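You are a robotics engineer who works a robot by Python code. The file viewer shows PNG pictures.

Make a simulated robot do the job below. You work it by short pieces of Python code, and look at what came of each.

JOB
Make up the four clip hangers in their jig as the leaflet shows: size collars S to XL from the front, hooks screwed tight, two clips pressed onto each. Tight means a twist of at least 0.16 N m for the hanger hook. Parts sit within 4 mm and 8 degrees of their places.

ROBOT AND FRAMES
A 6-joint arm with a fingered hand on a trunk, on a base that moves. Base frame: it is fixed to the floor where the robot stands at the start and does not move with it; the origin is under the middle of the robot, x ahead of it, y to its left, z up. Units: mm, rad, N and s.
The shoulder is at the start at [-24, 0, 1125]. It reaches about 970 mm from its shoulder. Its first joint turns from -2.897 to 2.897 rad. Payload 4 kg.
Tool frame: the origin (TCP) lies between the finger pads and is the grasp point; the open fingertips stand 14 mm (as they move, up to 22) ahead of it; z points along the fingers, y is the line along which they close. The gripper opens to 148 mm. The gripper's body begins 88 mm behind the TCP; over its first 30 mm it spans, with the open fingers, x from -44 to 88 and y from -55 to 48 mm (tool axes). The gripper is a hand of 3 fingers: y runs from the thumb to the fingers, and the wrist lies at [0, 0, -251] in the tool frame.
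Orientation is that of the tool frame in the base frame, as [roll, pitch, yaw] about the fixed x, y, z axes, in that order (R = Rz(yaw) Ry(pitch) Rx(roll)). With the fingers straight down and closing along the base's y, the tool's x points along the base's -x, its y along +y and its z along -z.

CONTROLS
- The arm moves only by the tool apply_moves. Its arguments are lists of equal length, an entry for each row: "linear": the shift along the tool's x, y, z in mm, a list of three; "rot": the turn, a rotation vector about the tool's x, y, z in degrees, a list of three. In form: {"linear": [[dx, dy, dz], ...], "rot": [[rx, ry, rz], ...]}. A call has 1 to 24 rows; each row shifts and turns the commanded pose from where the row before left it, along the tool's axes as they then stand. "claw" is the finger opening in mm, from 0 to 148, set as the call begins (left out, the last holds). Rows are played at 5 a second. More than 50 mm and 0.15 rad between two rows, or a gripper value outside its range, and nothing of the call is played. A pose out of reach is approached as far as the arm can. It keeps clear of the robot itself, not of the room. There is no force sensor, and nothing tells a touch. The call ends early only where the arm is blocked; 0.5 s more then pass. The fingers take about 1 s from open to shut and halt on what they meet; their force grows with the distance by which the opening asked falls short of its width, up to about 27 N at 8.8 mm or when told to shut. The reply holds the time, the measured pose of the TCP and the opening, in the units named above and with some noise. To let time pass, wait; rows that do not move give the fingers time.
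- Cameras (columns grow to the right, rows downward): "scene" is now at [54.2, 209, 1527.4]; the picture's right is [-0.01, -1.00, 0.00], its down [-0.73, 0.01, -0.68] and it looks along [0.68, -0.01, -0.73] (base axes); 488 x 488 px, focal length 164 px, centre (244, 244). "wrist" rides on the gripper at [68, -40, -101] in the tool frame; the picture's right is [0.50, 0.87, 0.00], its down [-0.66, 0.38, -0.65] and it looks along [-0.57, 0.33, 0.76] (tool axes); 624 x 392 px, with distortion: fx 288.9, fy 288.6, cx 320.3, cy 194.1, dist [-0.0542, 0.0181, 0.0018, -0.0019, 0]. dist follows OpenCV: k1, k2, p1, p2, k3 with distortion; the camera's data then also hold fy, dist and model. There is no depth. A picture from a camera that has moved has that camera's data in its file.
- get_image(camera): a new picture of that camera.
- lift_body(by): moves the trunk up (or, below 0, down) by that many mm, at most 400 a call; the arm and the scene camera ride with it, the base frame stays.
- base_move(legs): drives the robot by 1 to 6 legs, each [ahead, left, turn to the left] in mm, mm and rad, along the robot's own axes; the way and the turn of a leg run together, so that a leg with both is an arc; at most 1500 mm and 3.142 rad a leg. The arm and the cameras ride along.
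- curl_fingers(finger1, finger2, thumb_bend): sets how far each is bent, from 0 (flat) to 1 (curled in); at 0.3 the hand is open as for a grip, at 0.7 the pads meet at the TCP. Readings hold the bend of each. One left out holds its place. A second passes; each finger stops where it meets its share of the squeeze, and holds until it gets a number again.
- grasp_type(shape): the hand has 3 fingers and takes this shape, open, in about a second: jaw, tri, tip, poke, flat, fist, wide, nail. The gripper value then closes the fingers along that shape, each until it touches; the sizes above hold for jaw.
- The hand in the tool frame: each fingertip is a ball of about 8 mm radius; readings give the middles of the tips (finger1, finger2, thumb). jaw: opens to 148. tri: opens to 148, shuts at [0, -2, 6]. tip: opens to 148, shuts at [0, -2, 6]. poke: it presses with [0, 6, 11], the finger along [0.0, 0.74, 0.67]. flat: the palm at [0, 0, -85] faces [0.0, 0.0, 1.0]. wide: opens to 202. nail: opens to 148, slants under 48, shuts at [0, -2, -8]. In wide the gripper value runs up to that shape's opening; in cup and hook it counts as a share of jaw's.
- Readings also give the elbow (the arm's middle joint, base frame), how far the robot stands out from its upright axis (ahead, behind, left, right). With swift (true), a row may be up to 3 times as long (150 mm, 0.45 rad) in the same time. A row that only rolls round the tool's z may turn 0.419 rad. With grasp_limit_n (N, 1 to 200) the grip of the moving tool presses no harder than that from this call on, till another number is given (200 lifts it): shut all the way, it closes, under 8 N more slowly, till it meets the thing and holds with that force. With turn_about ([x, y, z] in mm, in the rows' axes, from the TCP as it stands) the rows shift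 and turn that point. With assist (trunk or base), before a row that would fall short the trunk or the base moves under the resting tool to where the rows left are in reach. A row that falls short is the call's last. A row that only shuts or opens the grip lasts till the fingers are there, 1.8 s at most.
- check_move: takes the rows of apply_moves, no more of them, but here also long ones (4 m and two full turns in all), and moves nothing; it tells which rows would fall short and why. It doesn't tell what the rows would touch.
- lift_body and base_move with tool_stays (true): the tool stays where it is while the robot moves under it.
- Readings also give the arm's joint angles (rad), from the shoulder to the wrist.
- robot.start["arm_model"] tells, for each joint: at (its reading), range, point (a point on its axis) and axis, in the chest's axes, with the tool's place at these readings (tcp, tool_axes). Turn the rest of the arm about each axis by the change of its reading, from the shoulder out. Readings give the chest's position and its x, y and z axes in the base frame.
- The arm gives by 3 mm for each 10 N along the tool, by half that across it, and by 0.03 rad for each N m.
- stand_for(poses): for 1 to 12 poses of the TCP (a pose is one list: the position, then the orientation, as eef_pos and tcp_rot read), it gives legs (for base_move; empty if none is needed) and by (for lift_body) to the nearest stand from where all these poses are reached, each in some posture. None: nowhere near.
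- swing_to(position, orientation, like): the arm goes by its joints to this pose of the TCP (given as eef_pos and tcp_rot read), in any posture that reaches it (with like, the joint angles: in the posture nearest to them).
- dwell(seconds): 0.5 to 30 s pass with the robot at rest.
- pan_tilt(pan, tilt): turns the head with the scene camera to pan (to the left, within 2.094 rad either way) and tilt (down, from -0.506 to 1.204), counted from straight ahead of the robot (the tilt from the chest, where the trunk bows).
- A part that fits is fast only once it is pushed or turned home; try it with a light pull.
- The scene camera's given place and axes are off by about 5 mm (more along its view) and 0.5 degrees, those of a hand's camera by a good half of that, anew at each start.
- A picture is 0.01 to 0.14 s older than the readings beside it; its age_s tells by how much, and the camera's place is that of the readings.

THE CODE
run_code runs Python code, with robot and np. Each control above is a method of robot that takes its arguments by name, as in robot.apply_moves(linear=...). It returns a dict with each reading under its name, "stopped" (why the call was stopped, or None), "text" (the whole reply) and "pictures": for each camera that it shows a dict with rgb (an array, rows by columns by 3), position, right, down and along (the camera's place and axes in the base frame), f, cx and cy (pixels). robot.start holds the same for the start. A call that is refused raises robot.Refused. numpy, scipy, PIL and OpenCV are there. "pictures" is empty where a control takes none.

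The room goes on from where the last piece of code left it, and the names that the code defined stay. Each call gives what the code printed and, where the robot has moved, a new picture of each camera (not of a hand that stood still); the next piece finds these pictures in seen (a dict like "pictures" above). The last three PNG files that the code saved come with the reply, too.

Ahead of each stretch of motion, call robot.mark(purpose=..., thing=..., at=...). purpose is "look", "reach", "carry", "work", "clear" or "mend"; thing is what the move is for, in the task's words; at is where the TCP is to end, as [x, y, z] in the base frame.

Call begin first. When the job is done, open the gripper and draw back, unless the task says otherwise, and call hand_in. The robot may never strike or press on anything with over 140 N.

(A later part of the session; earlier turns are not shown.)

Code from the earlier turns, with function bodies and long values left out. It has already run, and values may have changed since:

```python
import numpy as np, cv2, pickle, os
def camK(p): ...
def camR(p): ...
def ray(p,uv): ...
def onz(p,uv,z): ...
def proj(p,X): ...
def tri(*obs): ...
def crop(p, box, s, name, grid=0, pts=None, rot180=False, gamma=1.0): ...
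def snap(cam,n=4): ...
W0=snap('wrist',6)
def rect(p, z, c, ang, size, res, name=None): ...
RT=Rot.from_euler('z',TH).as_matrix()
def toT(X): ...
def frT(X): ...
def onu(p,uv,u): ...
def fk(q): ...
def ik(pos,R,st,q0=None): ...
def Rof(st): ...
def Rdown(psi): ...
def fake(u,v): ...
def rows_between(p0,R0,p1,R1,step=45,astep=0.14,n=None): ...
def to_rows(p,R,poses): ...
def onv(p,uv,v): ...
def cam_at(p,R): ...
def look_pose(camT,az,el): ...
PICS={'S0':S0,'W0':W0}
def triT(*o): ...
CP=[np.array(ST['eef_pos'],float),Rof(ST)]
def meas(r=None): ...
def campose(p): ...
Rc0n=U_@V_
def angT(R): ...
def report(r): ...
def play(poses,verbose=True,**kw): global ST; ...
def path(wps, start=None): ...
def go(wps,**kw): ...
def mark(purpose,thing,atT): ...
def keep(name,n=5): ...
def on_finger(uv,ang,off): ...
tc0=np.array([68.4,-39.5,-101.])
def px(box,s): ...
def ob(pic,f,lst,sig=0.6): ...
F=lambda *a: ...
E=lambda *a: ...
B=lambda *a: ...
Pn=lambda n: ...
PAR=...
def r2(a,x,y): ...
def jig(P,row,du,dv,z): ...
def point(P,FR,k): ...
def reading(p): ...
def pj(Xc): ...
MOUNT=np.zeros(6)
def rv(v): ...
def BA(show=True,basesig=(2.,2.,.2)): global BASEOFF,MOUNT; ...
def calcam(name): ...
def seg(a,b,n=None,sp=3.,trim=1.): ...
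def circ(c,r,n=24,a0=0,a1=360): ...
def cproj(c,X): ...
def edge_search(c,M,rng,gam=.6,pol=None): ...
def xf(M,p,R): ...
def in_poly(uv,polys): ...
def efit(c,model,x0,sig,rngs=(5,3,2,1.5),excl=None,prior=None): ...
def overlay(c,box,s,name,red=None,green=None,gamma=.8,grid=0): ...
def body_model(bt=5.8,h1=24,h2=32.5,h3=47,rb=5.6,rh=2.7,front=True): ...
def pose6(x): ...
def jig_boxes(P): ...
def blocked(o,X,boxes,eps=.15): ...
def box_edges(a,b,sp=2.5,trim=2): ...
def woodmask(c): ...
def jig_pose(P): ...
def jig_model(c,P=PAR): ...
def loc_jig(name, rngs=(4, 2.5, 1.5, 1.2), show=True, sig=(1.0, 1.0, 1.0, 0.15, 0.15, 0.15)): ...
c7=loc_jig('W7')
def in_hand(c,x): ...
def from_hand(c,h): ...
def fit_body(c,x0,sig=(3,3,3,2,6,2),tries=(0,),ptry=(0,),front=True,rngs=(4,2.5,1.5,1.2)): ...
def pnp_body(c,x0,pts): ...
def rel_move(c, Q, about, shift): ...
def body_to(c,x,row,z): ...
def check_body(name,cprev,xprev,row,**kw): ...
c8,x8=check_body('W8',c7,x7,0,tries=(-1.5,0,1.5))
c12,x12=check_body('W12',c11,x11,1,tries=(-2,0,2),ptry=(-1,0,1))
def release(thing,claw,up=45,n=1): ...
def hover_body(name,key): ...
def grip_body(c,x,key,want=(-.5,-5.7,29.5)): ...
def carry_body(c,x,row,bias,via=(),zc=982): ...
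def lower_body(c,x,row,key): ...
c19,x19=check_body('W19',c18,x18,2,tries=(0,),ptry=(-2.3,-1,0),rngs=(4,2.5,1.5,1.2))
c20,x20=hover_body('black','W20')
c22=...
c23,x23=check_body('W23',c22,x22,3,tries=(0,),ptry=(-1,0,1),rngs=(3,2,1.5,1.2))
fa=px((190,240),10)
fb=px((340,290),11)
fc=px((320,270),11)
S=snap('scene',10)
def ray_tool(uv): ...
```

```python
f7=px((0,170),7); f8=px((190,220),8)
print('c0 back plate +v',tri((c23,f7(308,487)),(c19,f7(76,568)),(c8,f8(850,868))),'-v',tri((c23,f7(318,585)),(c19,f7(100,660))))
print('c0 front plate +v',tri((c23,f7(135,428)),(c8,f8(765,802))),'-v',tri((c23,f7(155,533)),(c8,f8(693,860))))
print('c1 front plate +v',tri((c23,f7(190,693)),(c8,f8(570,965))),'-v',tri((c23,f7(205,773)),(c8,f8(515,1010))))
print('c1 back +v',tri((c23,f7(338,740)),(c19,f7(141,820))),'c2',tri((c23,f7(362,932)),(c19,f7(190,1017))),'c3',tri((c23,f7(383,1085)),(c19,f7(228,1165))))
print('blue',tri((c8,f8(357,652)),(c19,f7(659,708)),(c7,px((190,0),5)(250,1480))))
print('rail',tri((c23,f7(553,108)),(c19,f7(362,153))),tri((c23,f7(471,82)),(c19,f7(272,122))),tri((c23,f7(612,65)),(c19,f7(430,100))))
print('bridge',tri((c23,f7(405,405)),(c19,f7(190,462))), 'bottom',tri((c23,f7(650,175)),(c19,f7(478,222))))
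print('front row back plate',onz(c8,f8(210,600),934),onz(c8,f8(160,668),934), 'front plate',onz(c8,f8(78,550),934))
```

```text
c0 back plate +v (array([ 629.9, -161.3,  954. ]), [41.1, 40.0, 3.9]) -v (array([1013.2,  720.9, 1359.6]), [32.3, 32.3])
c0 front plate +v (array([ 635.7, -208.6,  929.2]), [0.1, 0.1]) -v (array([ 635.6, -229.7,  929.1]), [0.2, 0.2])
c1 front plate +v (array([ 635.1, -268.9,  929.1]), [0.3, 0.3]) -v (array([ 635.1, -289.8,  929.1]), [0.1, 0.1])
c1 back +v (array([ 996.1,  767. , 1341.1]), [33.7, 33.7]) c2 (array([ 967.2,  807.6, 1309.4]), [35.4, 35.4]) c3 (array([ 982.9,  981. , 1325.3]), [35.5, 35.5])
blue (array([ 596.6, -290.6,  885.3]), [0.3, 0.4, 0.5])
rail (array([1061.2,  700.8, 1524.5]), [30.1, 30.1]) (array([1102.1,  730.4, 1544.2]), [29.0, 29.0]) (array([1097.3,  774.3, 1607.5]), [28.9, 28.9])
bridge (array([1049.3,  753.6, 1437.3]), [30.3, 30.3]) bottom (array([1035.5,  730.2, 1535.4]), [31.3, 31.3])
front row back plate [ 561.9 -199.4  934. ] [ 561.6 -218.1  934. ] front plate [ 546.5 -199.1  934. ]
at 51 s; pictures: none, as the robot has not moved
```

```python
for xy in [(76,568),(100,660),(141,820),(156,895),(190,1017),(228,1165)]: print('front row back plate',onz(c19,f7(*xy),929.1))
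for xy in [(308,487),(318,585),(338,740),(362,932),(383,1085)]: print('back row back plate',onz(c23,f7(*xy),929.1))
print('front row front plate',onz(c8,f8(78,550),929.1),onz(c19,f7(48,985),929.1))
def finger_pts(w):
    # capsule centres (r,z,radius) of one finger at opening w
    W=[10,18,44,70,148]
    tip=np.array([w/2+8,6]); dp=np.array([np.interp(w,W,[27,31,45,56,77.5]),np.interp(w,W,[-11,-11,-10,-10.5,-15])]); mp=np.array([np.interp(w,W,[42,45,55,61.5,65.5]),np.interp(w,W,[-41,-41.5,-43,-46,-48.5])]); bp=np.array([37,-88])
    out=[]
    for a,b,ra,rb,n in [(tip,dp,9,10,4),(dp,mp,10,11.5,7),(mp,bp,11.5,12,8)]:
        for t in np.linspace(0,1,n): out.append(np.r_[a+(b-a)*t,ra+(rb-ra)*t])
    return np.array(out)
def hand_spheres(w):
    Fp=finger_pts(w); out=[]
    for ang in (30,150,270):
        a=np.radians(ang); out.append(np.c_[Fp[:,0]*np.cos(a),Fp[:,0]*np.sin(a),Fp[:,1],Fp[:,2]])
    out.append([[72,-42,-104,20],[55,-32,-110,14],[0,0,-128,45]])
    return np.vstack(out)
def clear_boxes(S,boxes):
    return min((np.linalg.norm(np.maximum(0,np.maximum(np.array(a)-S[:,:3],S[:,:3]-np.array(b))),axis=1)-S[:,3]).min() for a,b in boxes)
def clear_pts(S,P,r=1.6): return (np.linalg.norm(S[:,None,:3]-P[None],axis=2)-S[:,3:4]).min()-r
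def hand_at(p,psi,w):
    R=RT.T@(Rdown(psi) if np.isscalar(psi) else psi); H=hand_spheres(w); return np.c_[H[:,:3]@R.T+p,H[:,3]]
CLIPS=[(u,-219.3-60.1*k) for u in (563.3,643.4) for k in range(4)]
clipbox=lambda u,v:([u-10.3,v-11,872],[u+10.3,v+11,929.5])
for psi in range(-60,61,10):
    best=max((min(clear_boxes(hand_at([596.6+du,-290.6+dv,z],psi,34),[clipbox(*c) for c in CLIPS]) for z in (887,900,915,930)),du,dv) for du in (0,2,4) for dv in (-3,0,3))
    print(psi,round(min(clear_boxes(hand_at([596.6,-290.6,z],psi,34),[clipbox(*c) for c in CLIPS]) for z in (887,900,915,930)),1),np.round(best,1))
a=np.radians(np.linspace(-45,200,30))
hook2d=np.vstack([np.c_[np.zeros(6),np.linspace(893,914.5,6)],np.linspace([0,914.5],[-15,927],5),np.c_[-21.5*np.cos(a),942.5+21.5*np.sin(a)]])
HV=[-213.7,-277.4,-341.2,-404.5]
HP=np.vstack([np.c_[np.full(len(hook2d),852.7),v+hook2d[:,0],hook2d[:,1]] for v in HV])
for psi in range(-80,-39,5):
    print(psi,[round(min(clear_pts(hand_at([893.6+du,-371,z],psi,34),HP) for z in range(887,990,8)),1) for du in (0,3,5)])
```

```text
front row back plate [ 563.1 -209.4  929.1]
front row back plate [ 563.  -228.7  929.1]
front row back plate [ 562.8 -267.7  929.1]
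front row back plate [ 562.2 -289.3  929.1]
front row back plate [ 562.2 -328.6  929.1]
front row back plate [ 561.8 -387.4  929.1]
back row back plate [ 653.  -208.7  929.1]
back row back plate [ 652.7 -230.   929.1]
back row back plate [ 652.5 -268.5  929.1]
back row back plate [ 652.  -327.9  929.1]
back row back plate [ 651.7 -387.9  929.1]
front row front plate [ 547.  -208.3  929.1] [ 545.1 -329.7  929.1]
-60 -11.5 [-10.1   4.   -3. ]
-50 -11.5 [-11.5   4.    3. ]
-40 -11.5 [-11.5   4.    3. ]
-30 -10.5 [-9.7  4.   3. ]
-20 -10.8 [-10.8   0.    3. ]
-10 -10.5 [-10.5   0.    3. ]
0 -10.3 [-7.3  0.  -3. ]
10 -7.9 [-7.5  0.   3. ]
20 -6.5 [-3.5  4.   3. ]
30 0.8 [2.1 4.  3. ]
40 -6.5 [-3.5  4.   3. ]
50 -11.5 [-9.8  4.   3. ]
60 -11.5 [-10.1   4.   -3. ]
-80 [np.float64(-10.0), np.float64(-7.7), np.float64(-5.9)]
-75 [np.float64(-7.8), np.float64(-5.0), np.float64(-3.1)]
-70 [np.float64(-4.9), np.float64(-1.9), np.float64(0.0)]
-65 [np.float64(-1.5), np.float64(1.5), np.float64(3.5)]
-60 [np.float64(2.3), np.float64(5.3), np.float64(7.3)]
-55 [np.float64(-1.5), np.float64(1.5), np.float64(3.5)]
-50 [np.float64(-5.1), np.float64(-2.1), np.float64(-0.1)]
-45 [np.float64(-8.1), np.float64(-5.2), np.float64(-3.2)]
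-40 [np.float64(-10.2), np.float64(-7.8), np.float64(-6.0)]
at 51 s; pictures: none, as the robot has not moved
```

```python
CLIPS=[(u-.3*k,-219.2-60*k) for u in (555,644.2) for k in range(4)]
for psi in range(-40,41,5):
    f=lambda du,dv:min(clear_boxes(hand_at([596.6+du,-290.6+dv,z],psi,34),[clipbox(*c) for c in CLIPS]) for z in (887,900,915,930))
    print(psi,round(f(0,0),1),np.round(max((f(du,dv),du,dv) for du in (0,1.5,3) for dv in (-3,0,3)),1))
for sv2 in (-85,-160):
  for P,psi in [((898,-371,887),-60),((898,-371,1000),-60),((773,249,887),0),((555,-20,960),-60),((555,-115,965),0),((555,-219,920),0),((853,-404,1010),0),((795,-21,1050),0),((795,-21,1075),0)]:
    q,e,pts=ik(frT(P),Rdown(psi),fake(273,sv2),[0,.5,0,1.3,0,1.2,0]); print(sv2,P,np.round(q,2).tolist(),round(e,1),toT(pts[3]))
```

```text
-40 -11.5 [-11.5   3.    3. ]
-35 -11.5 [-10.8   3.    3. ]
-30 -10.5 [-9.6  3.   3. ]
-25 -11.5 [-10.8   3.    3. ]
-20 -11.5 [-11.5   3.    3. ]
-15 -11.5 [-11.5   3.    3. ]
-10 -11.5 [-11.5   3.    3. ]
-5 -11.5 [-11.5   3.    3. ]
0 -11.1 [-8.1  3.  -3. ]
5 -6.6 [-4.1  0.  -3. ]
10 -7.7 [-7.4  0.   3. ]
15 -10.0 [-7.  0.  3.]
20 -6.8 [-3.8  3.   3. ]
25 -3.2 [-0.2  3.   3. ]
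30 0.5 [3.5 3.  3. ]
35 -3.2 [-0.2  3.   3. ]
40 -6.8 [-3.8  3.   3. ]
-85 (898, -371, 887) [0.42, 1.13, 0.0, 0.62, 0.06, 1.26, 0.61] 0.0 [ 587.7 -229.8 1205.8]
-85 (898, -371, 1000) [0.43, 1.07, 0.0, 0.43, 0.06, 1.52, 0.62] 0.0 [ 581.3 -229.  1230. ]
-85 (773, 249, 887) [-0.57, 0.82, 0.0, 1.29, -0.09, 0.92, 0.62] 0.0 [ 529.6   77.7 1317.4]
-85 (555, -20, 960) [-0.22, 0.04, 0.0, 2.43, -0.06, 0.54, 1.31] 0.0 [ 351.6  -73.2 1487.6]
-85 (555, -115, 965) [0.1, 0.02, 0.0, 2.44, 0.03, 0.55, -0.12] 0.0 [ 343.   -89.6 1490.1]
-85 (555, -219, 920) [0.42, 0.2, 0.0, 2.39, 0.13, 0.43, -0.54] 0.0 [ 398.1 -131.1 1468.3]
-85 (853, -404, 1010) [0.5, 0.89, 0.0, 0.77, 0.07, 1.37, -0.51] 0.0 [ 550.1 -236.6 1294.1]
-85 (795, -21, 1050) [-0.12, 0.41, 0.0, 1.51, -0.02, 1.09, 0.13] 0.0 [ 473.8  -62.5 1427. ]
-85 (795, -21, 1075) [-0.12, 0.39, 0.0, 1.48, -0.02, 1.15, 0.13] 0.0 [ 466.8  -63.3 1432.2]
-160 (898, -371, 887) [0.32, 1.0, 0.0, 0.9, 0.05, 1.12, 0.71] 0.0 [ 587.8 -264.8 1253.3]
-160 (898, -371, 1000) [0.33, 0.88, 0.0, 0.8, 0.04, 1.34, 0.71] 0.0 [ 571.3 -260.  1293.4]
-160 (773, 249, 887) [-0.67, 0.95, 0.0, 1.03, -0.09, 1.05, 0.71] 0.0 [ 528.9   43.1 1275.2]
-160 (555, -20, 960) [-0.45, 0.1, 0.0, 2.36, -0.11, 0.57, 1.58] 0.0 [ 365.9 -127.4 1482. ]
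-160 (555, -115, 965) [-0.15, 0.02, 0.0, 2.44, -0.04, 0.55, 0.18] 0.0 [ 344.4 -153.  1489.7]
-160 (555, -219, 920) [0.2, 0.15, 0.0, 2.46, 0.07, 0.4, -0.26] 0.0 [ 390.2 -178.6 1474.2]
-160 (853, -404, 1010) [0.4, 0.75, 0.0, 1.03, 0.05, 1.24, -0.41] 0.0 [ 541.3 -269.9 1336.5]
-160 (795, -21, 1050) [-0.26, 0.45, 0.0, 1.45, -0.04, 1.11, 0.28] 0.0 [ 480.1 -109.1 1418.7]
-160 (795, -21, 1075) [-0.26, 0.43, 0.0, 1.41, -0.04, 1.18, 0.28] 0.0 [ 473.8 -110.7 1423.8]
at 51 s; pictures: none, as the robot has not moved
```

```python
release('black hanger body',36,n=2)
p=toT(CP[0]); R=CP[1]
mark('reach','green size collar S',[897,-371,887])
r=go([(p+[1,0,42],R,25),([815,-60,1002],-7,45),([897,-350,1000],-60,42),([900,-371,985],-60,30)])
W26=keep('W26'); c26=calcam('W26'); print(c26['tp'])
overlay(c26,(0,0,624,392),2.6,'a.png',cproj(c26,np.vstack([HP,circ([893.6,-371,885.4],11)[:,:3]])),grid=20)
```

```text
t=55.1 cmd [ 900. -371.  985.] [-60.0, 0.0, 0.0] | eef [ 895.9 -372.3  985.1] [-60.36, -0.02, 0.16]
   w 34.5 tips [[24.0, 13.5, 5.9], [-23.0, 13.6, 6.8], [-0.6, -25.7, 6.3]] q [0.436, 1.026, 0.0, 0.562, 0.061, 1.433, 0.611] stopped None
[ 896.2 -372.4  984.3]
at 55 s; pictures: scene, wrist, a.png
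```

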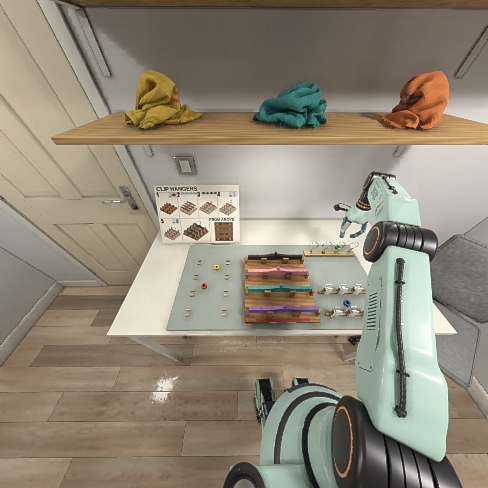

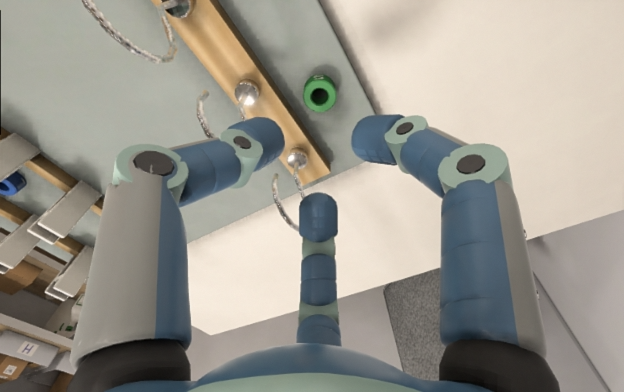

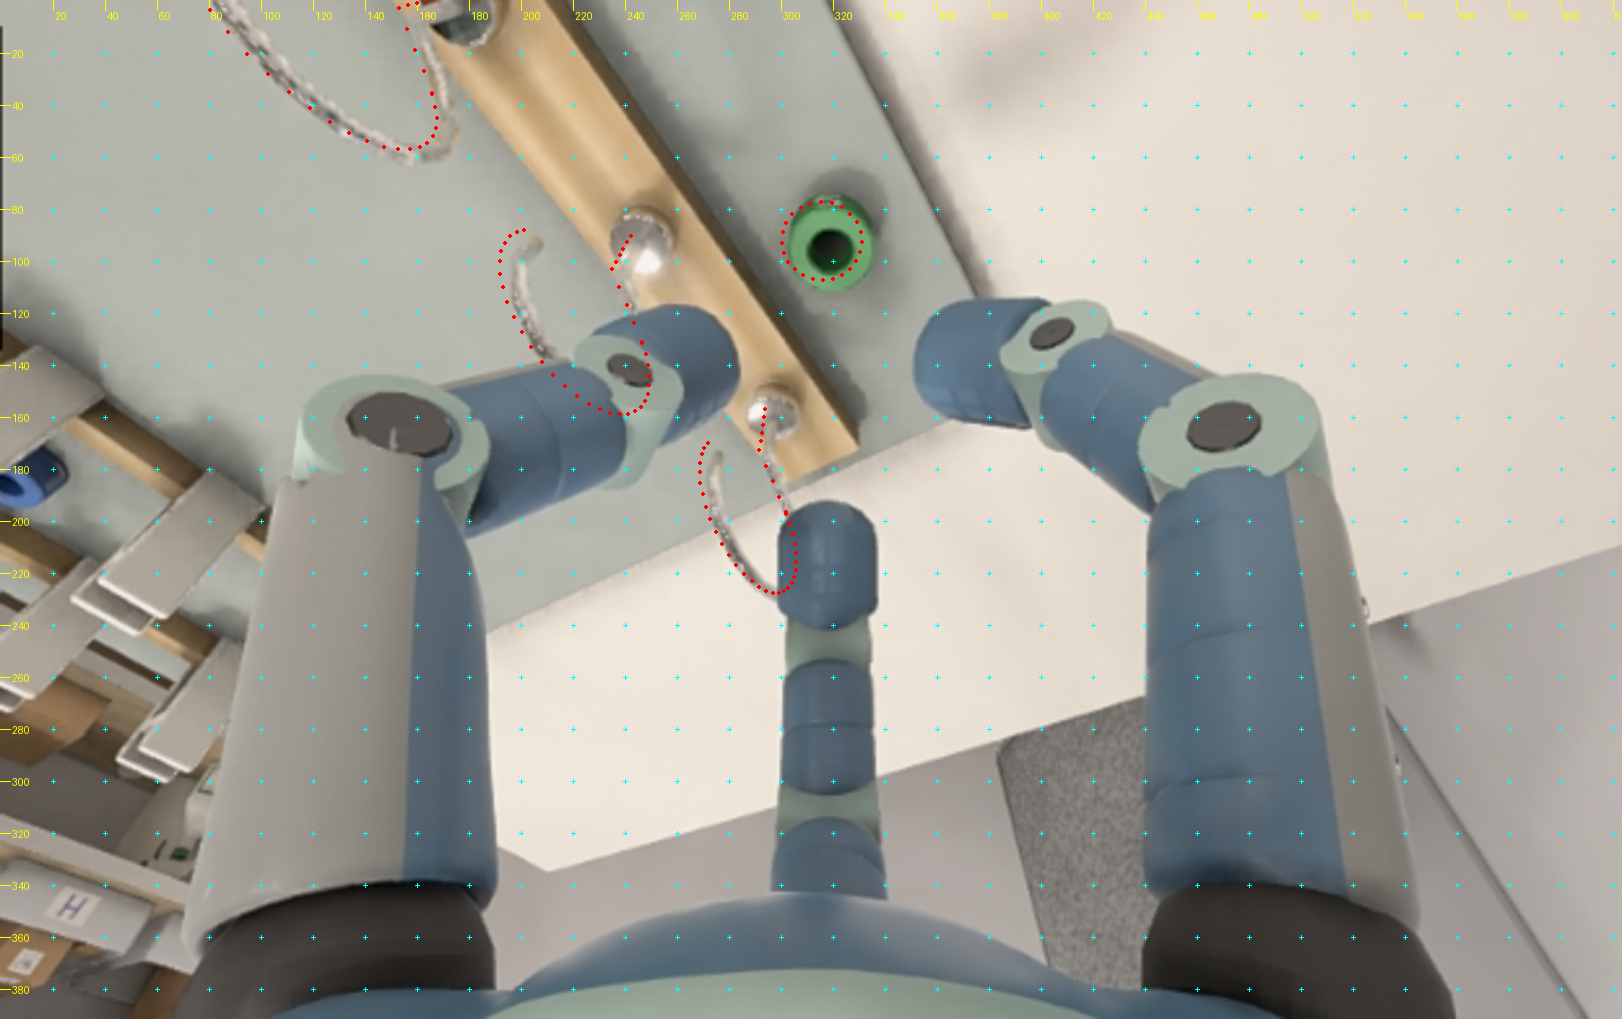

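```python
def ring_model(x,ro=11.5,ri=6.3):
    M=np.vstack([circ([0,0,0],ro,36),circ([0,0,0],ri,24)]); R=rv([x[3],x[4],0]) if len(x)>3 else np.eye(3); return xf(M,x[:3],R)
def fit_ring0(c,uv,z):
    X=onz(c,uv,z)
    x,i=efit(c,lambda x:ring_model(x[:3],x[3],x[4]),np.r_[X,11.5,6.3],[3,3,.05,1,1],rngs=(3,2,1.5,1.2)); return x,i
x,i=fit_ring0(c26,(319,95.5),885.4); print(np.round(x,2).tolist(),i['sd'],i['med'])
xr,ir=fit_ring0(c20,(255,33),885.4); print(np.round(xr,2).tolist(),ir['sd'],ir['med'])
xy_,iy=fit_ring0(c20,(362,171.5),885.4); print(np.round(xy_,2).tolist(),iy['sd'],iy['med'])
print(onz(c26,(245.5,92.5),893.3),onz(c26,(296,160),893.3))
g=x[:3].copy()
p=toT(CP[0])+np.r_[g[:2]+[4,0],930]-c26['tp']; p[0]-=1; print(p)
r=go([(p,-59.7,28)])
W27=keep('W27'); c27=calcam('W27'); print(c27['tp'])
x,i=fit_ring0(c27,cproj(c27,g)[0],885.4); print(np.round(x,2).tolist(),i['sd'],i['med'])
print('stereo',tri((c26,cproj(c26,g)[0]),(c27,cproj(c27,x[:3])[0])))
overlay(c27,(100,0,480,300),4,'a.png',i['uv'],i['q'],grid=20)
```

```text
[894.32, -374.53, 885.4, 12.07, 6.21] [0.1, 0.1, 0.05, 0.11, 0.09] 0.21
[677.63, 293.19, 885.4, 12.04, 6.09] [0.04, 0.04, 0.05, 0.04, 0.04] 0.07
[773.43, 248.51, 885.4, 11.66, 6.17] [0.08, 0.08, 0.05, 0.07, 0.07] 0.09
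[ 853.9 -343.6  893.3] [ 852.7 -408.   893.3]
[ 901.1 -373.1  930.7]
t=56.0 cmd [ 901.1 -373.1  930.7] [-59.7, 0.0, 0.0] | eef [ 896.5 -373.1  928.6] [-60.25, 0.13, 0.24]
   w 34.5 tips [[24.0, 13.5, 5.9], [-23.0, 13.6, 6.8], [-0.6, -25.7, 6.3]] q [0.435, 1.07, 0.0, 0.634, 0.063, 1.318, 0.606] stopped None
[ 896.5 -374.1  929.3]
[893.96, -373.48, 885.4, 11.9, 6.17] [0.08, 0.07, 0.05, 0.07, 0.06] 0.18
stereo (array([ 893. , -375.9,  880.8]), [0.5, 0.5])
at 56 s; pictures: scene, wrist, a.png
```

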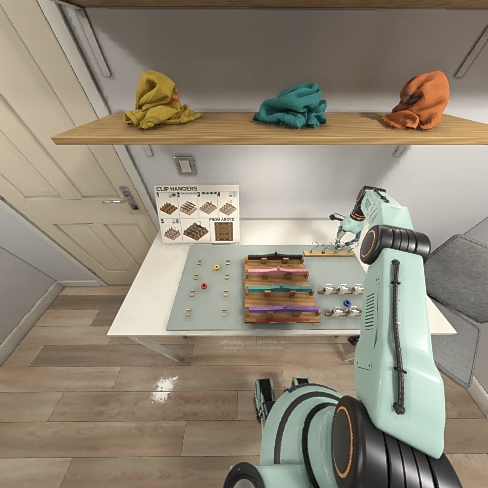

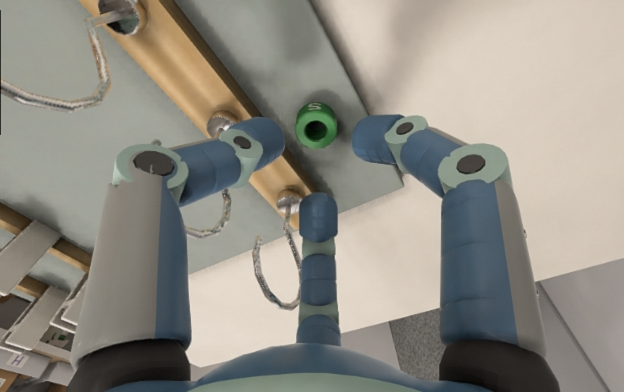

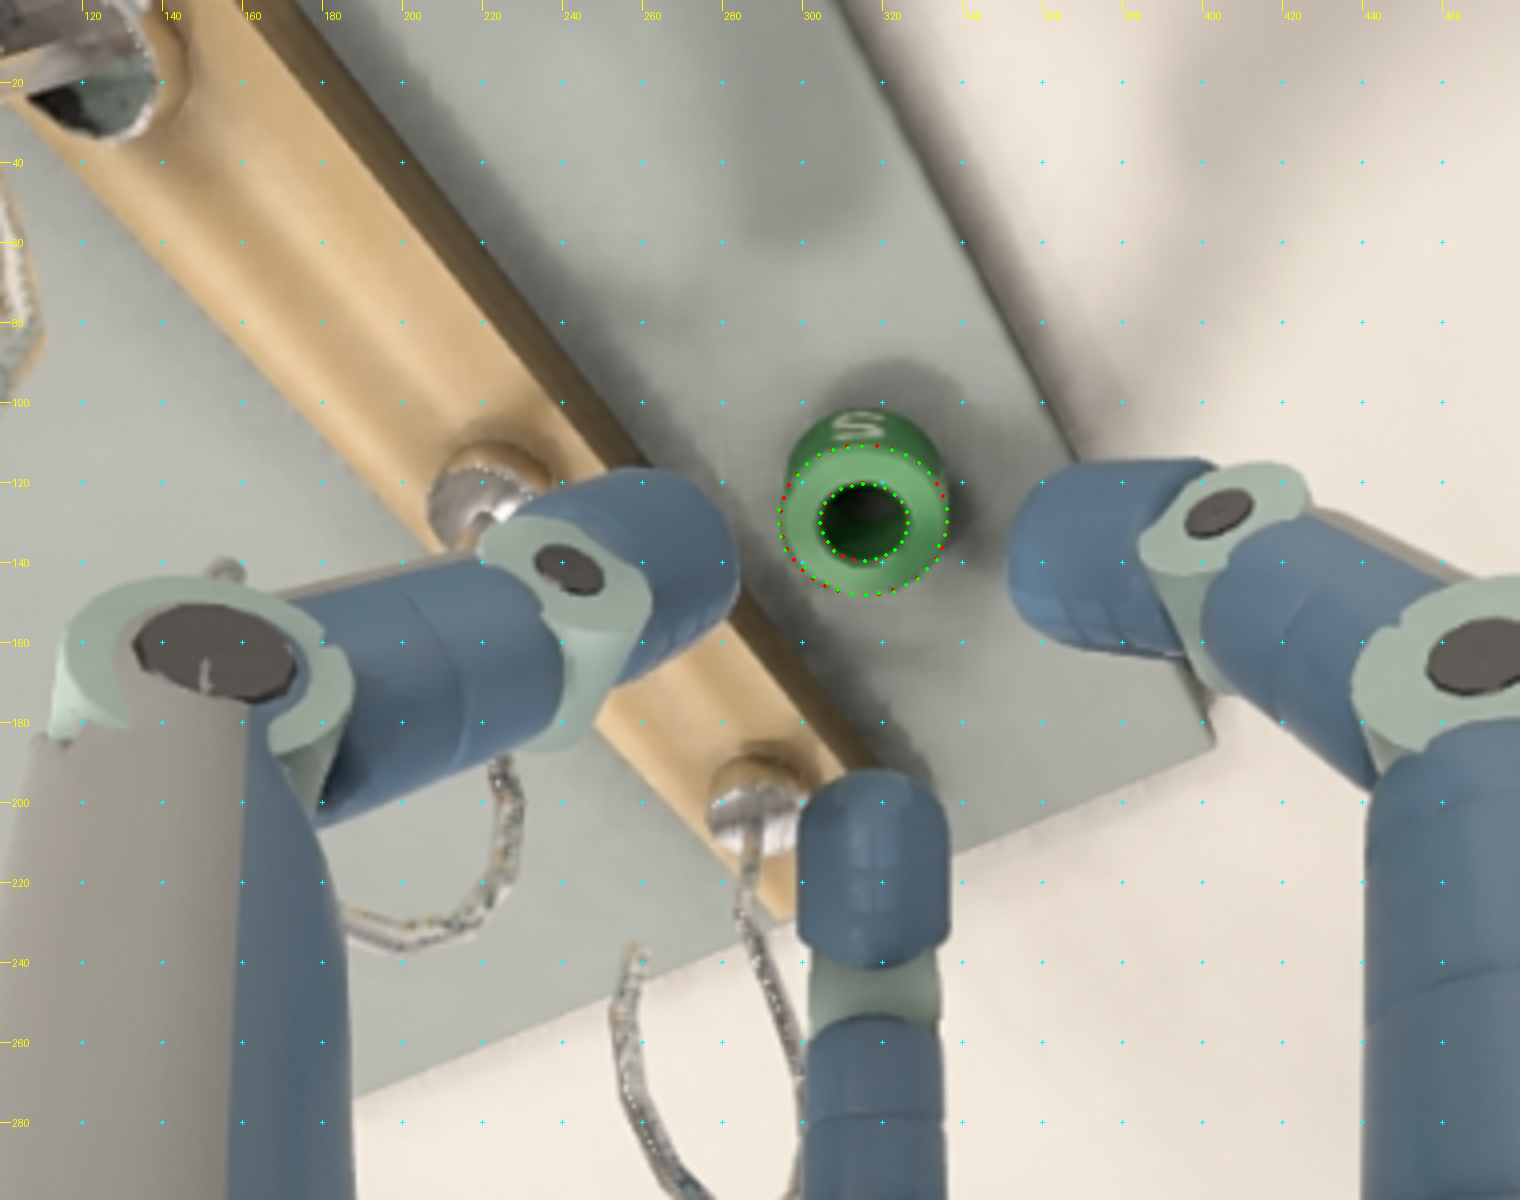

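```python
g=np.array([894,-373.6,885.4])
tgt=np.r_[g[:2]+[3,0],887.5]
print(clear_boxes(hand_at(tgt,-60,34),[([838,-440,872],[868,-184,886.2])]), clear_pts(hand_at(tgt,-60,34),HP+[.5,-2.5,0]))
p=toT(CP[0])+tgt-c27['tp']
r=go([(p+[0,0,8],None,18),(p,None,8)])
W28=keep('W28'); c28=calcam('W28'); print(c28['tp'])
x,i=efit(c28,lambda x:ring_model(x,12,6.15),g,[3,3,3],rngs=(4,2,1.5,1.2)); print(np.round(x,2).tolist(),i['sd'],i['med'],'hand',c28['tR'].T@(x-c28['tp']))
overlay(c28,(180,60,460,280),5,'a.png',i['uv'],i['q'],grid=20)
```

```text
3.522034592143722 5.805834107639688
t=57.1 cmd [ 901.6 -372.7  888.9] [-59.7, 0.0, 0.0] | eef [ 897.4 -372.5  889.2] [-60.25, 0.13, 0.24]
   w 34.5 tips [[24.0, 13.5, 5.9], [-23.0, 13.6, 6.8], [-0.6, -25.7, 6.3]] q [0.429, 1.119, 0.0, 0.649, 0.063, 1.253, 0.606] stopped None
[ 897.9 -373.5  888.5]
[894.14, -374.03, 884.27] [0.16, 0.26, 0.4] 0.13 hand [-3.6 -1.4  4.2]
at 57 s; pictures: scene, wrist, a.png
```

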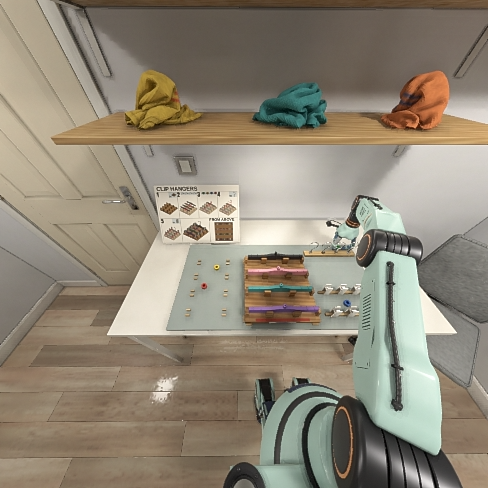

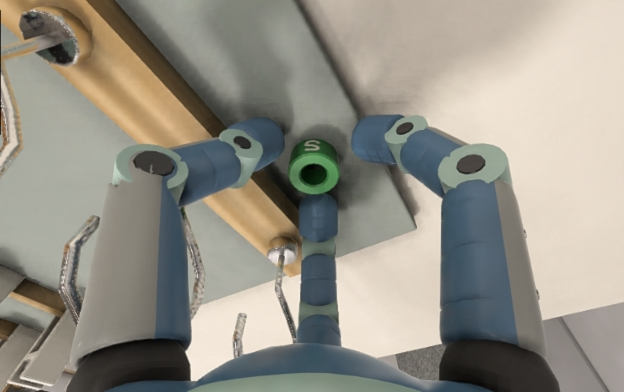

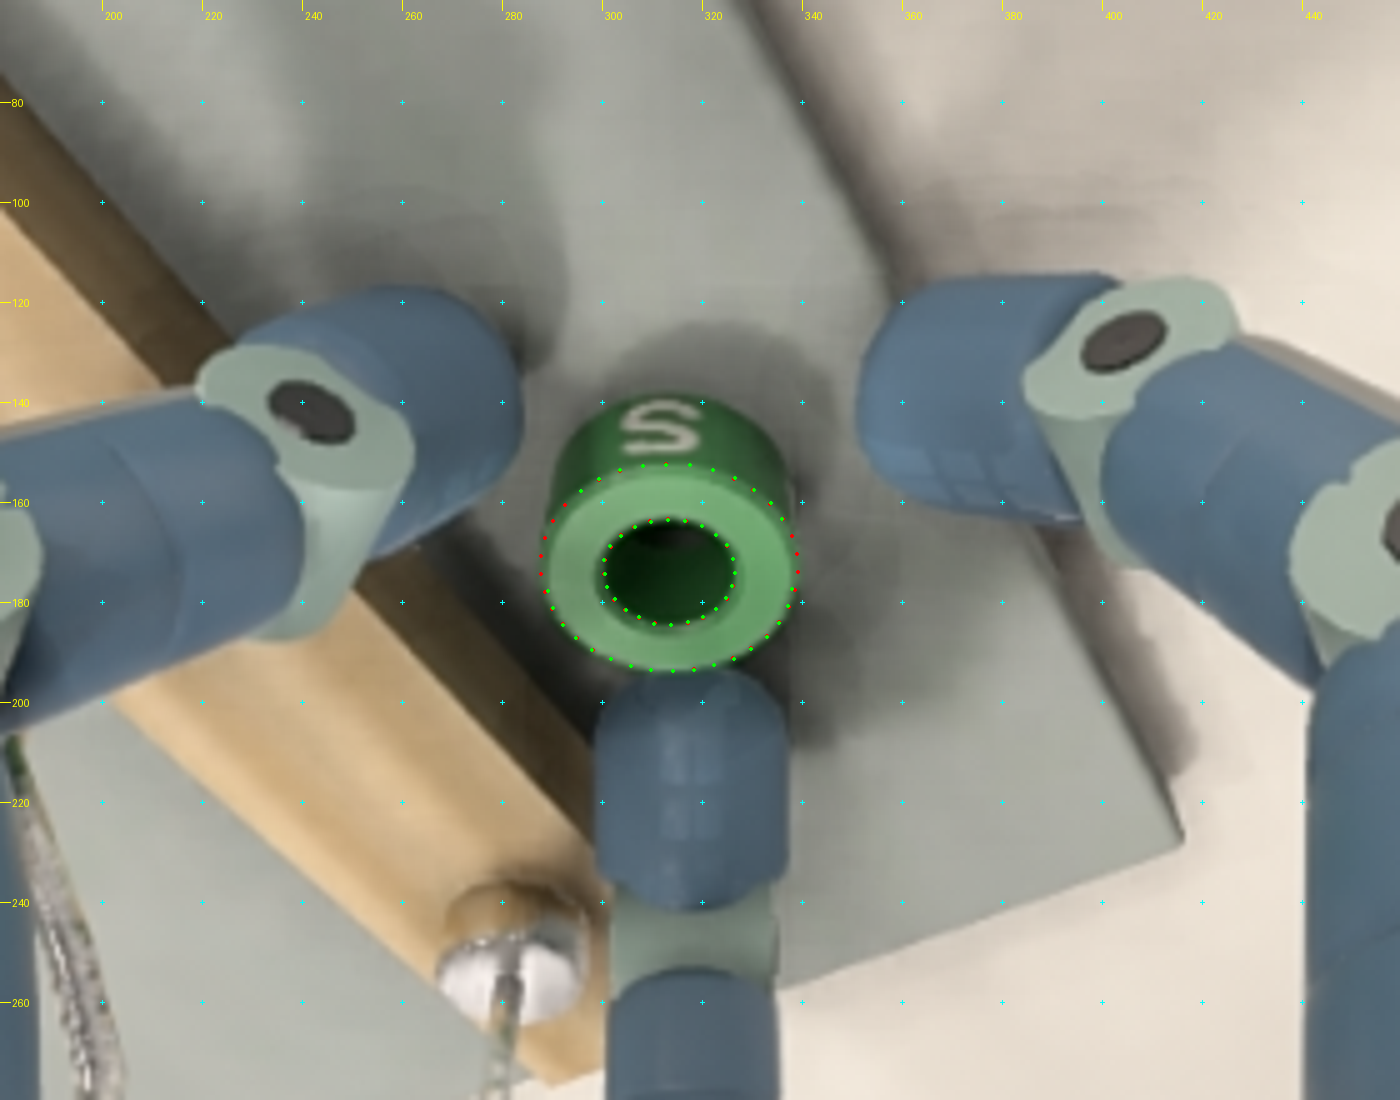

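```python
p=toT(CP[0])+[-2.2,-.5,-2.3]
go([(p,None,8)],verbose=False)
r=go([(p,None,8,3)],claw=0,grasp_limit_n=8)
def ring_in(c,x0,sig=(3,3,3,6,6),h=13.):
    def mod(x):
        R=rv([x[3],x[4],0]); d=R.T@(c['position']-x[:3]); az=np.degrees(np.arctan2(d[1],d[0]))
        M=np.vstack([circ([0,0,0],12,40),circ([0,0,0],6.15,24),circ([0,0,-h],12,12,az0-35,az0+35)]); return xf(M,x[:3],R)
    d=c['position']-x0[:3]; az0=np.degrees(np.arctan2(d[1],d[0]))
    x,i=efit(c,mod,np.r_[x0,0,0][:5],sig,rngs=(5,3,2,1.5,1.2))
    print('ring',np.round(x,2).tolist(),i['sd'],i['med'],'hand',np.round(c['tR'].T@(x[:3]-c['tp']),2).tolist()); return x,i
W29=keep('W29'); c29=calcam('W29'); print(c29['tp'])
x29,i=ring_in(c29,np.r_[c29['tp'][:2],884.5])
overlay(c29,(180,60,460,280),5,'a.png',i['uv'],i['q'],grid=20)
```

```text
t=58.9 cmd [ 899.4 -373.2  886.6] [-59.7, 0.0, 0.0] | eef [ 896.3 -373.8  886.8] [-60.25, 0.13, 0.24]
   w 20.7 tips [[15.5, 9.4, 5.8], [-15.5, 9.2, 5.3], [-0.1, -17.5, 5.3]] q [0.431, 1.114, 0.0, 0.668, 0.063, 1.241, 0.602] stopped None
[ 896.9 -374.5  886.7]
ring [894.48, -377.15, 880.88, -3.46, 1.67] [0.21, 0.37, 0.6, 0.8, 0.98] 0.2 hand [-3.4, 1.11, 5.78]
at 59 s; pictures: scene, wrist, a.png
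```

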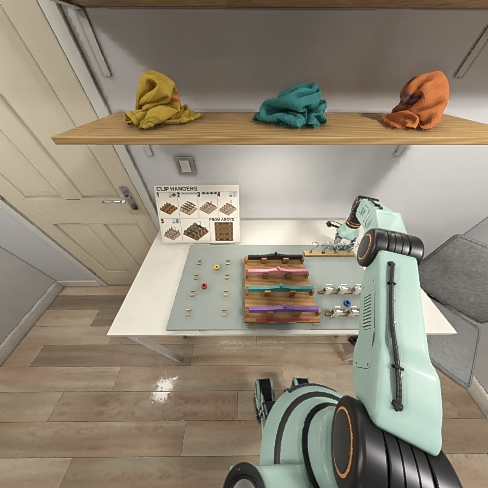

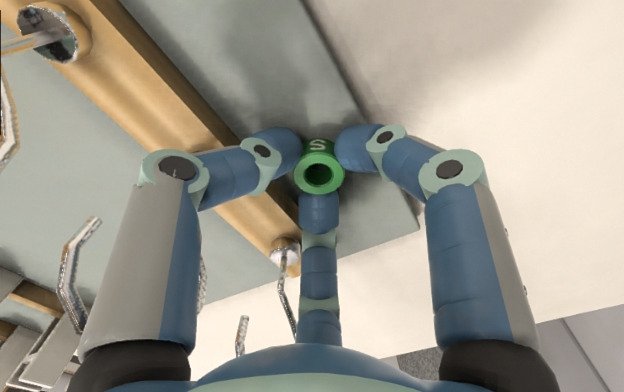

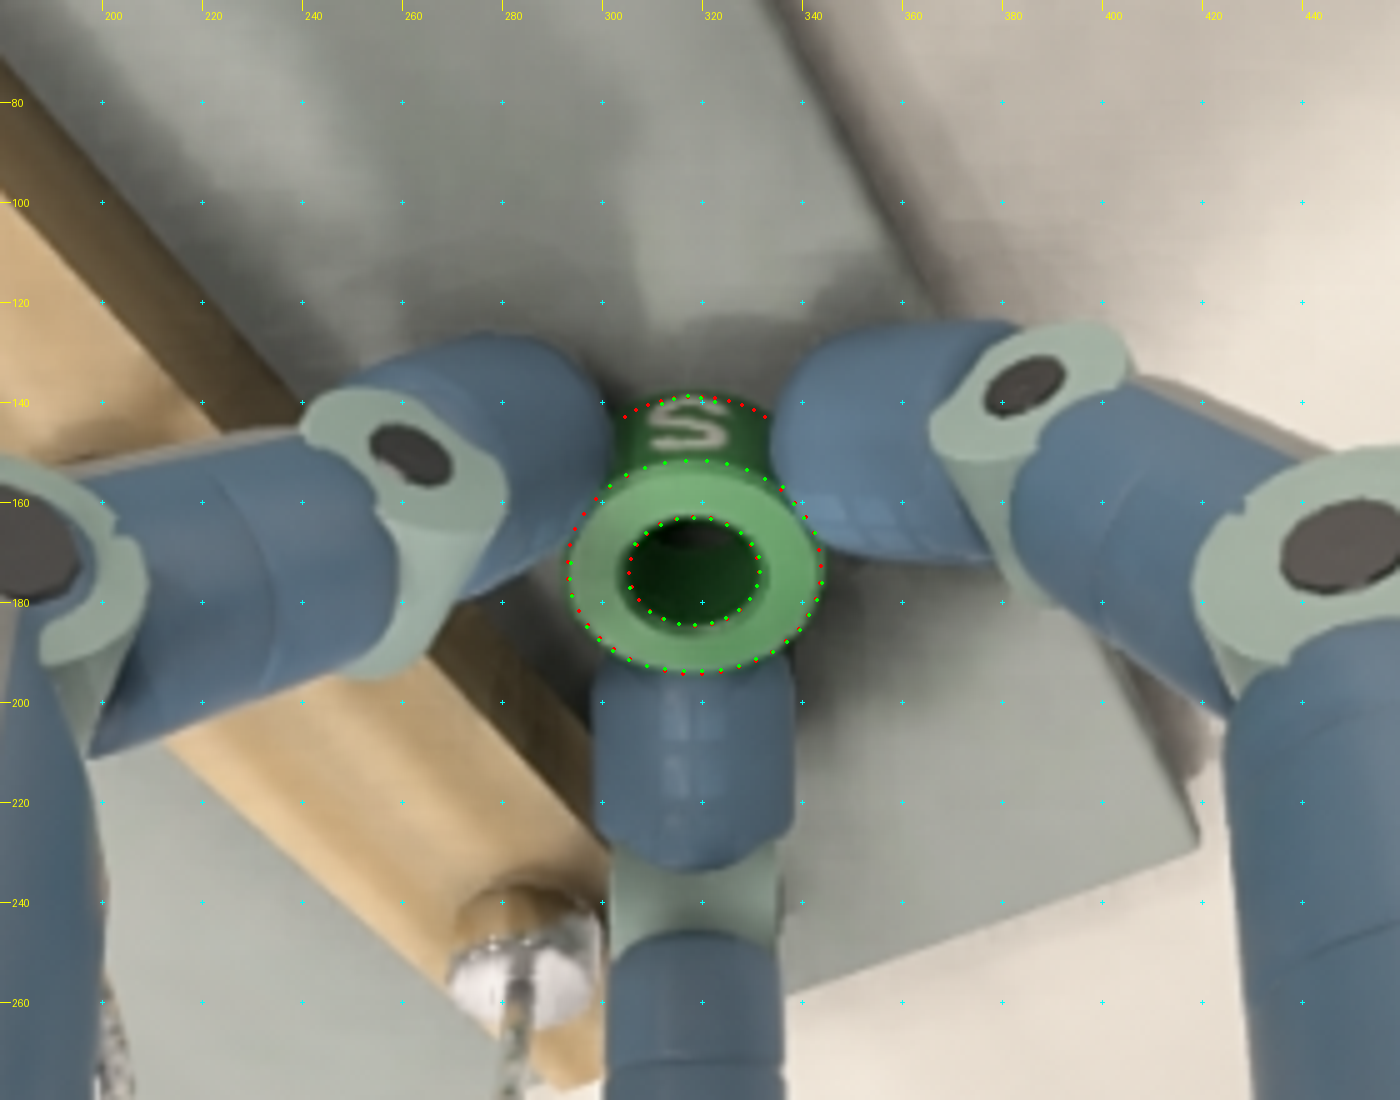

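```python
mark('carry','green size collar S',[556,-20,962])
p=toT(CP[0])
r=go([(p+[1.5,0,9],None,9),(p+[3,0,30],None,25),(p+[3,0,95],None,40),([880,-355,1003],-56,45),([580,-42,1005],-3,44),([557,-21,1000],0,30)])
def ring_hand(c,zt=1.7):
    # ring's top centre in the tool frame: seen ray, depth fixed by zt
    X0=c['tp']+c['tR']@[0,0,zt]
    x,i=efit(c,lambda x:xf(circ([0,0,0],12,48),c['tp']+c['tR']@[x[0],x[1],x[2]],c['tR']@rv([x[3],x[4],0])),[0,0,zt,0,0],[3,3,.05,6,6],rngs=(5,3,2,1.5,1.2))
    print('ring in hand',np.round(x,2).tolist(),i['sd'],i['med']); return x,i
def boss_fit(c,X0,dz=.05):
    x,i=efit(c,lambda x:np.vstack([circ(x,5.1,28),circ(x,2.5,20)]),X0,[3,3,dz],rngs=(4,2.5,1.5,1.2))
    print('boss',np.round(x,2).tolist(),i['sd'],i['med'],i['n']); return x,i
keep('W30'); c30=loc_jig('W30'); print(c30['tp'])
xr,ir=ring_hand(c30); ring_hand(c29)
xb,ib=boss_fit(c30,jig(PAR,0,.8,0,962))
xB,iB=fit_body(c30,np.r_[jig(PAR,0,.8,0,915),0,0,-.25],sig=(2,2,.5,.3,1,1)); print(np.round(xB,2).tolist(),iB['sd'],iB['score'],pose6(xB)[0]+pose6(xB)[1]@[0,0,47])
overlay(c30,(180,40,460,280),5,'a.png',np.vstack([ir['uv'],ib['uv'],iB['uv']]),np.vstack([ir['q'],ib['q']]))
```

```text
t=62.9 cmd [ 557.  -21. 1000.] [0.0, 0.0, 0.0] | eef [ 552.6  -19.7 1001.5] [-0.43, -0.03, 0.06]
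   w 20.4 tips [[13.4, 8.2, 4.2], [-15.5, 9.2, 5.3], [-0.4, -15.8, 5.1]] q [-0.222, -0.07, 0.0, 2.403, -0.044, 0.682, 0.262] stopped None
W30 dpose [0.55, 0.24, 0.13, -0.08, -0.03, 0.07] [0.1, 0.12, 0.19, 0.06, 0.06, 0.02] 263 0.21
[ 553.3  -19.  1000.7]
ring in hand [-0.81, -0.18, 1.7, 0.0, 0.75] [0.07, 0.08, 0.05, 0.77, 0.57] 0.13
ring in hand [-0.82, -0.55, 1.7, -0.73, 0.3] [0.07, 0.07, 0.05, 0.74, 0.54] 0.11
boss [556.24, -20.28, 962.0] [0.08, 0.11, 0.05] 0.25 33
[555.74, -20.12, 914.96, -0.13, 0.69, -0.08] [0.12, 0.31, 0.44, 0.13, 0.19, 0.05] (94, 206) [556.3 -20.  962. ]
at 63 s; pictures: scene, wrist, a.png
```

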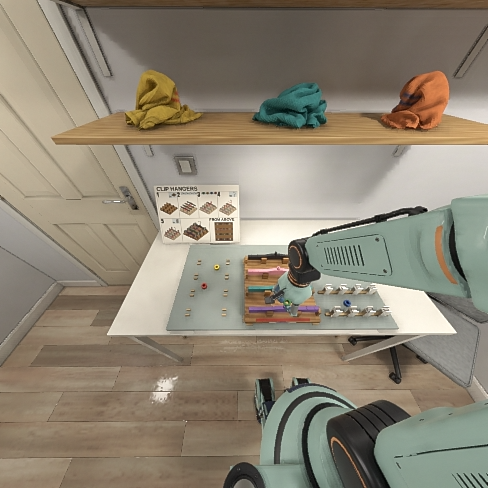

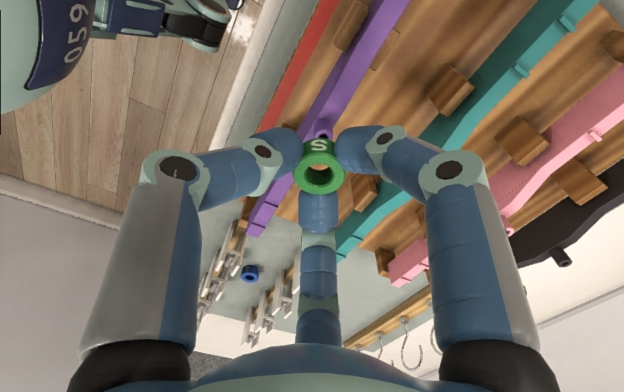

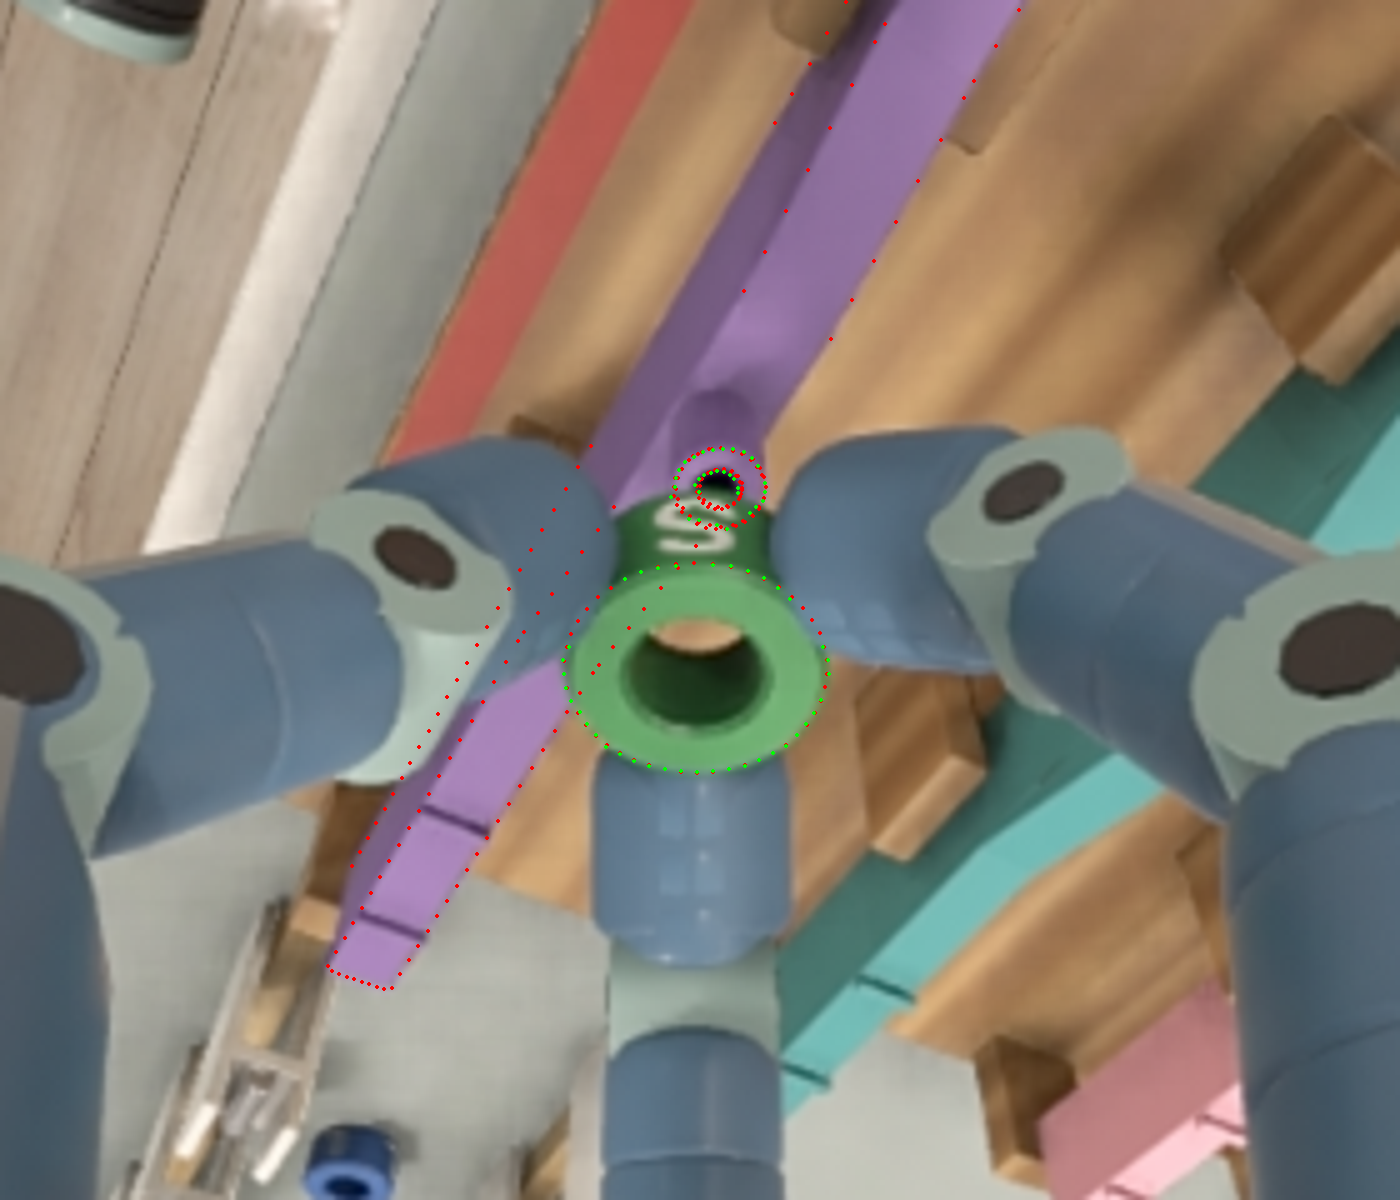

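```python
BOSS={0:np.array([556.25,-20.2,962.])}
def ring_to(c,xr,target):
    cur=c['tp']+c['tR']@xr[:3]; return toT(c['cmd'][0])+np.array(target)-cur, np.array(target)-cur
p,d=ring_to(c30,xr,BOSS[0]+[0,0,16.3]); print(d)
go([(p,.3,12)])
keep('W31'); c31=loc_jig('W31'); xr,ir=ring_hand(c31)
p,d=ring_to(c31,xr,BOSS[0]+[0,0,15]); print('left',d)
overlay(c31,(260,110,380,220),10,'a.png',np.vstack([ir['uv'],cproj(c31,circ(BOSS[0],5.1,40)[:,:3]),cproj(c31,circ(BOSS[0],2.5,20)[:,:3])]),ir['q'])
```

```text
[  3.1  -0.4 -20.7]
t=63.9 cmd [560.1 -21.4 979.3] [0.3, 0.0, 0.0] | eef [556.2 -20.6 978.1] [-0.03, 0.03, 0.17]
   w 20.4 tips [[13.4, 8.2, 4.2], [-15.5, 9.2, 5.3], [-0.4, -15.8, 5.1]] q [-0.213, -0.01, 0.0, 2.421, -0.045, 0.6, 0.248] stopped None
W31 dpose [0.61, 0.76, -0.63, -0.14, 0.05, 0.03] [0.07, 0.12, 0.16, 0.05, 0.05, 0.03] 254 0.21
ring in hand [-0.8, -0.16, 1.7, 0.33, 0.63] [0.07, 0.09, 0.05, 0.81, 0.56] 0.16
left [-1.1  0.6  1. ]
at 64 s; pictures: scene, wrist, a.png
```

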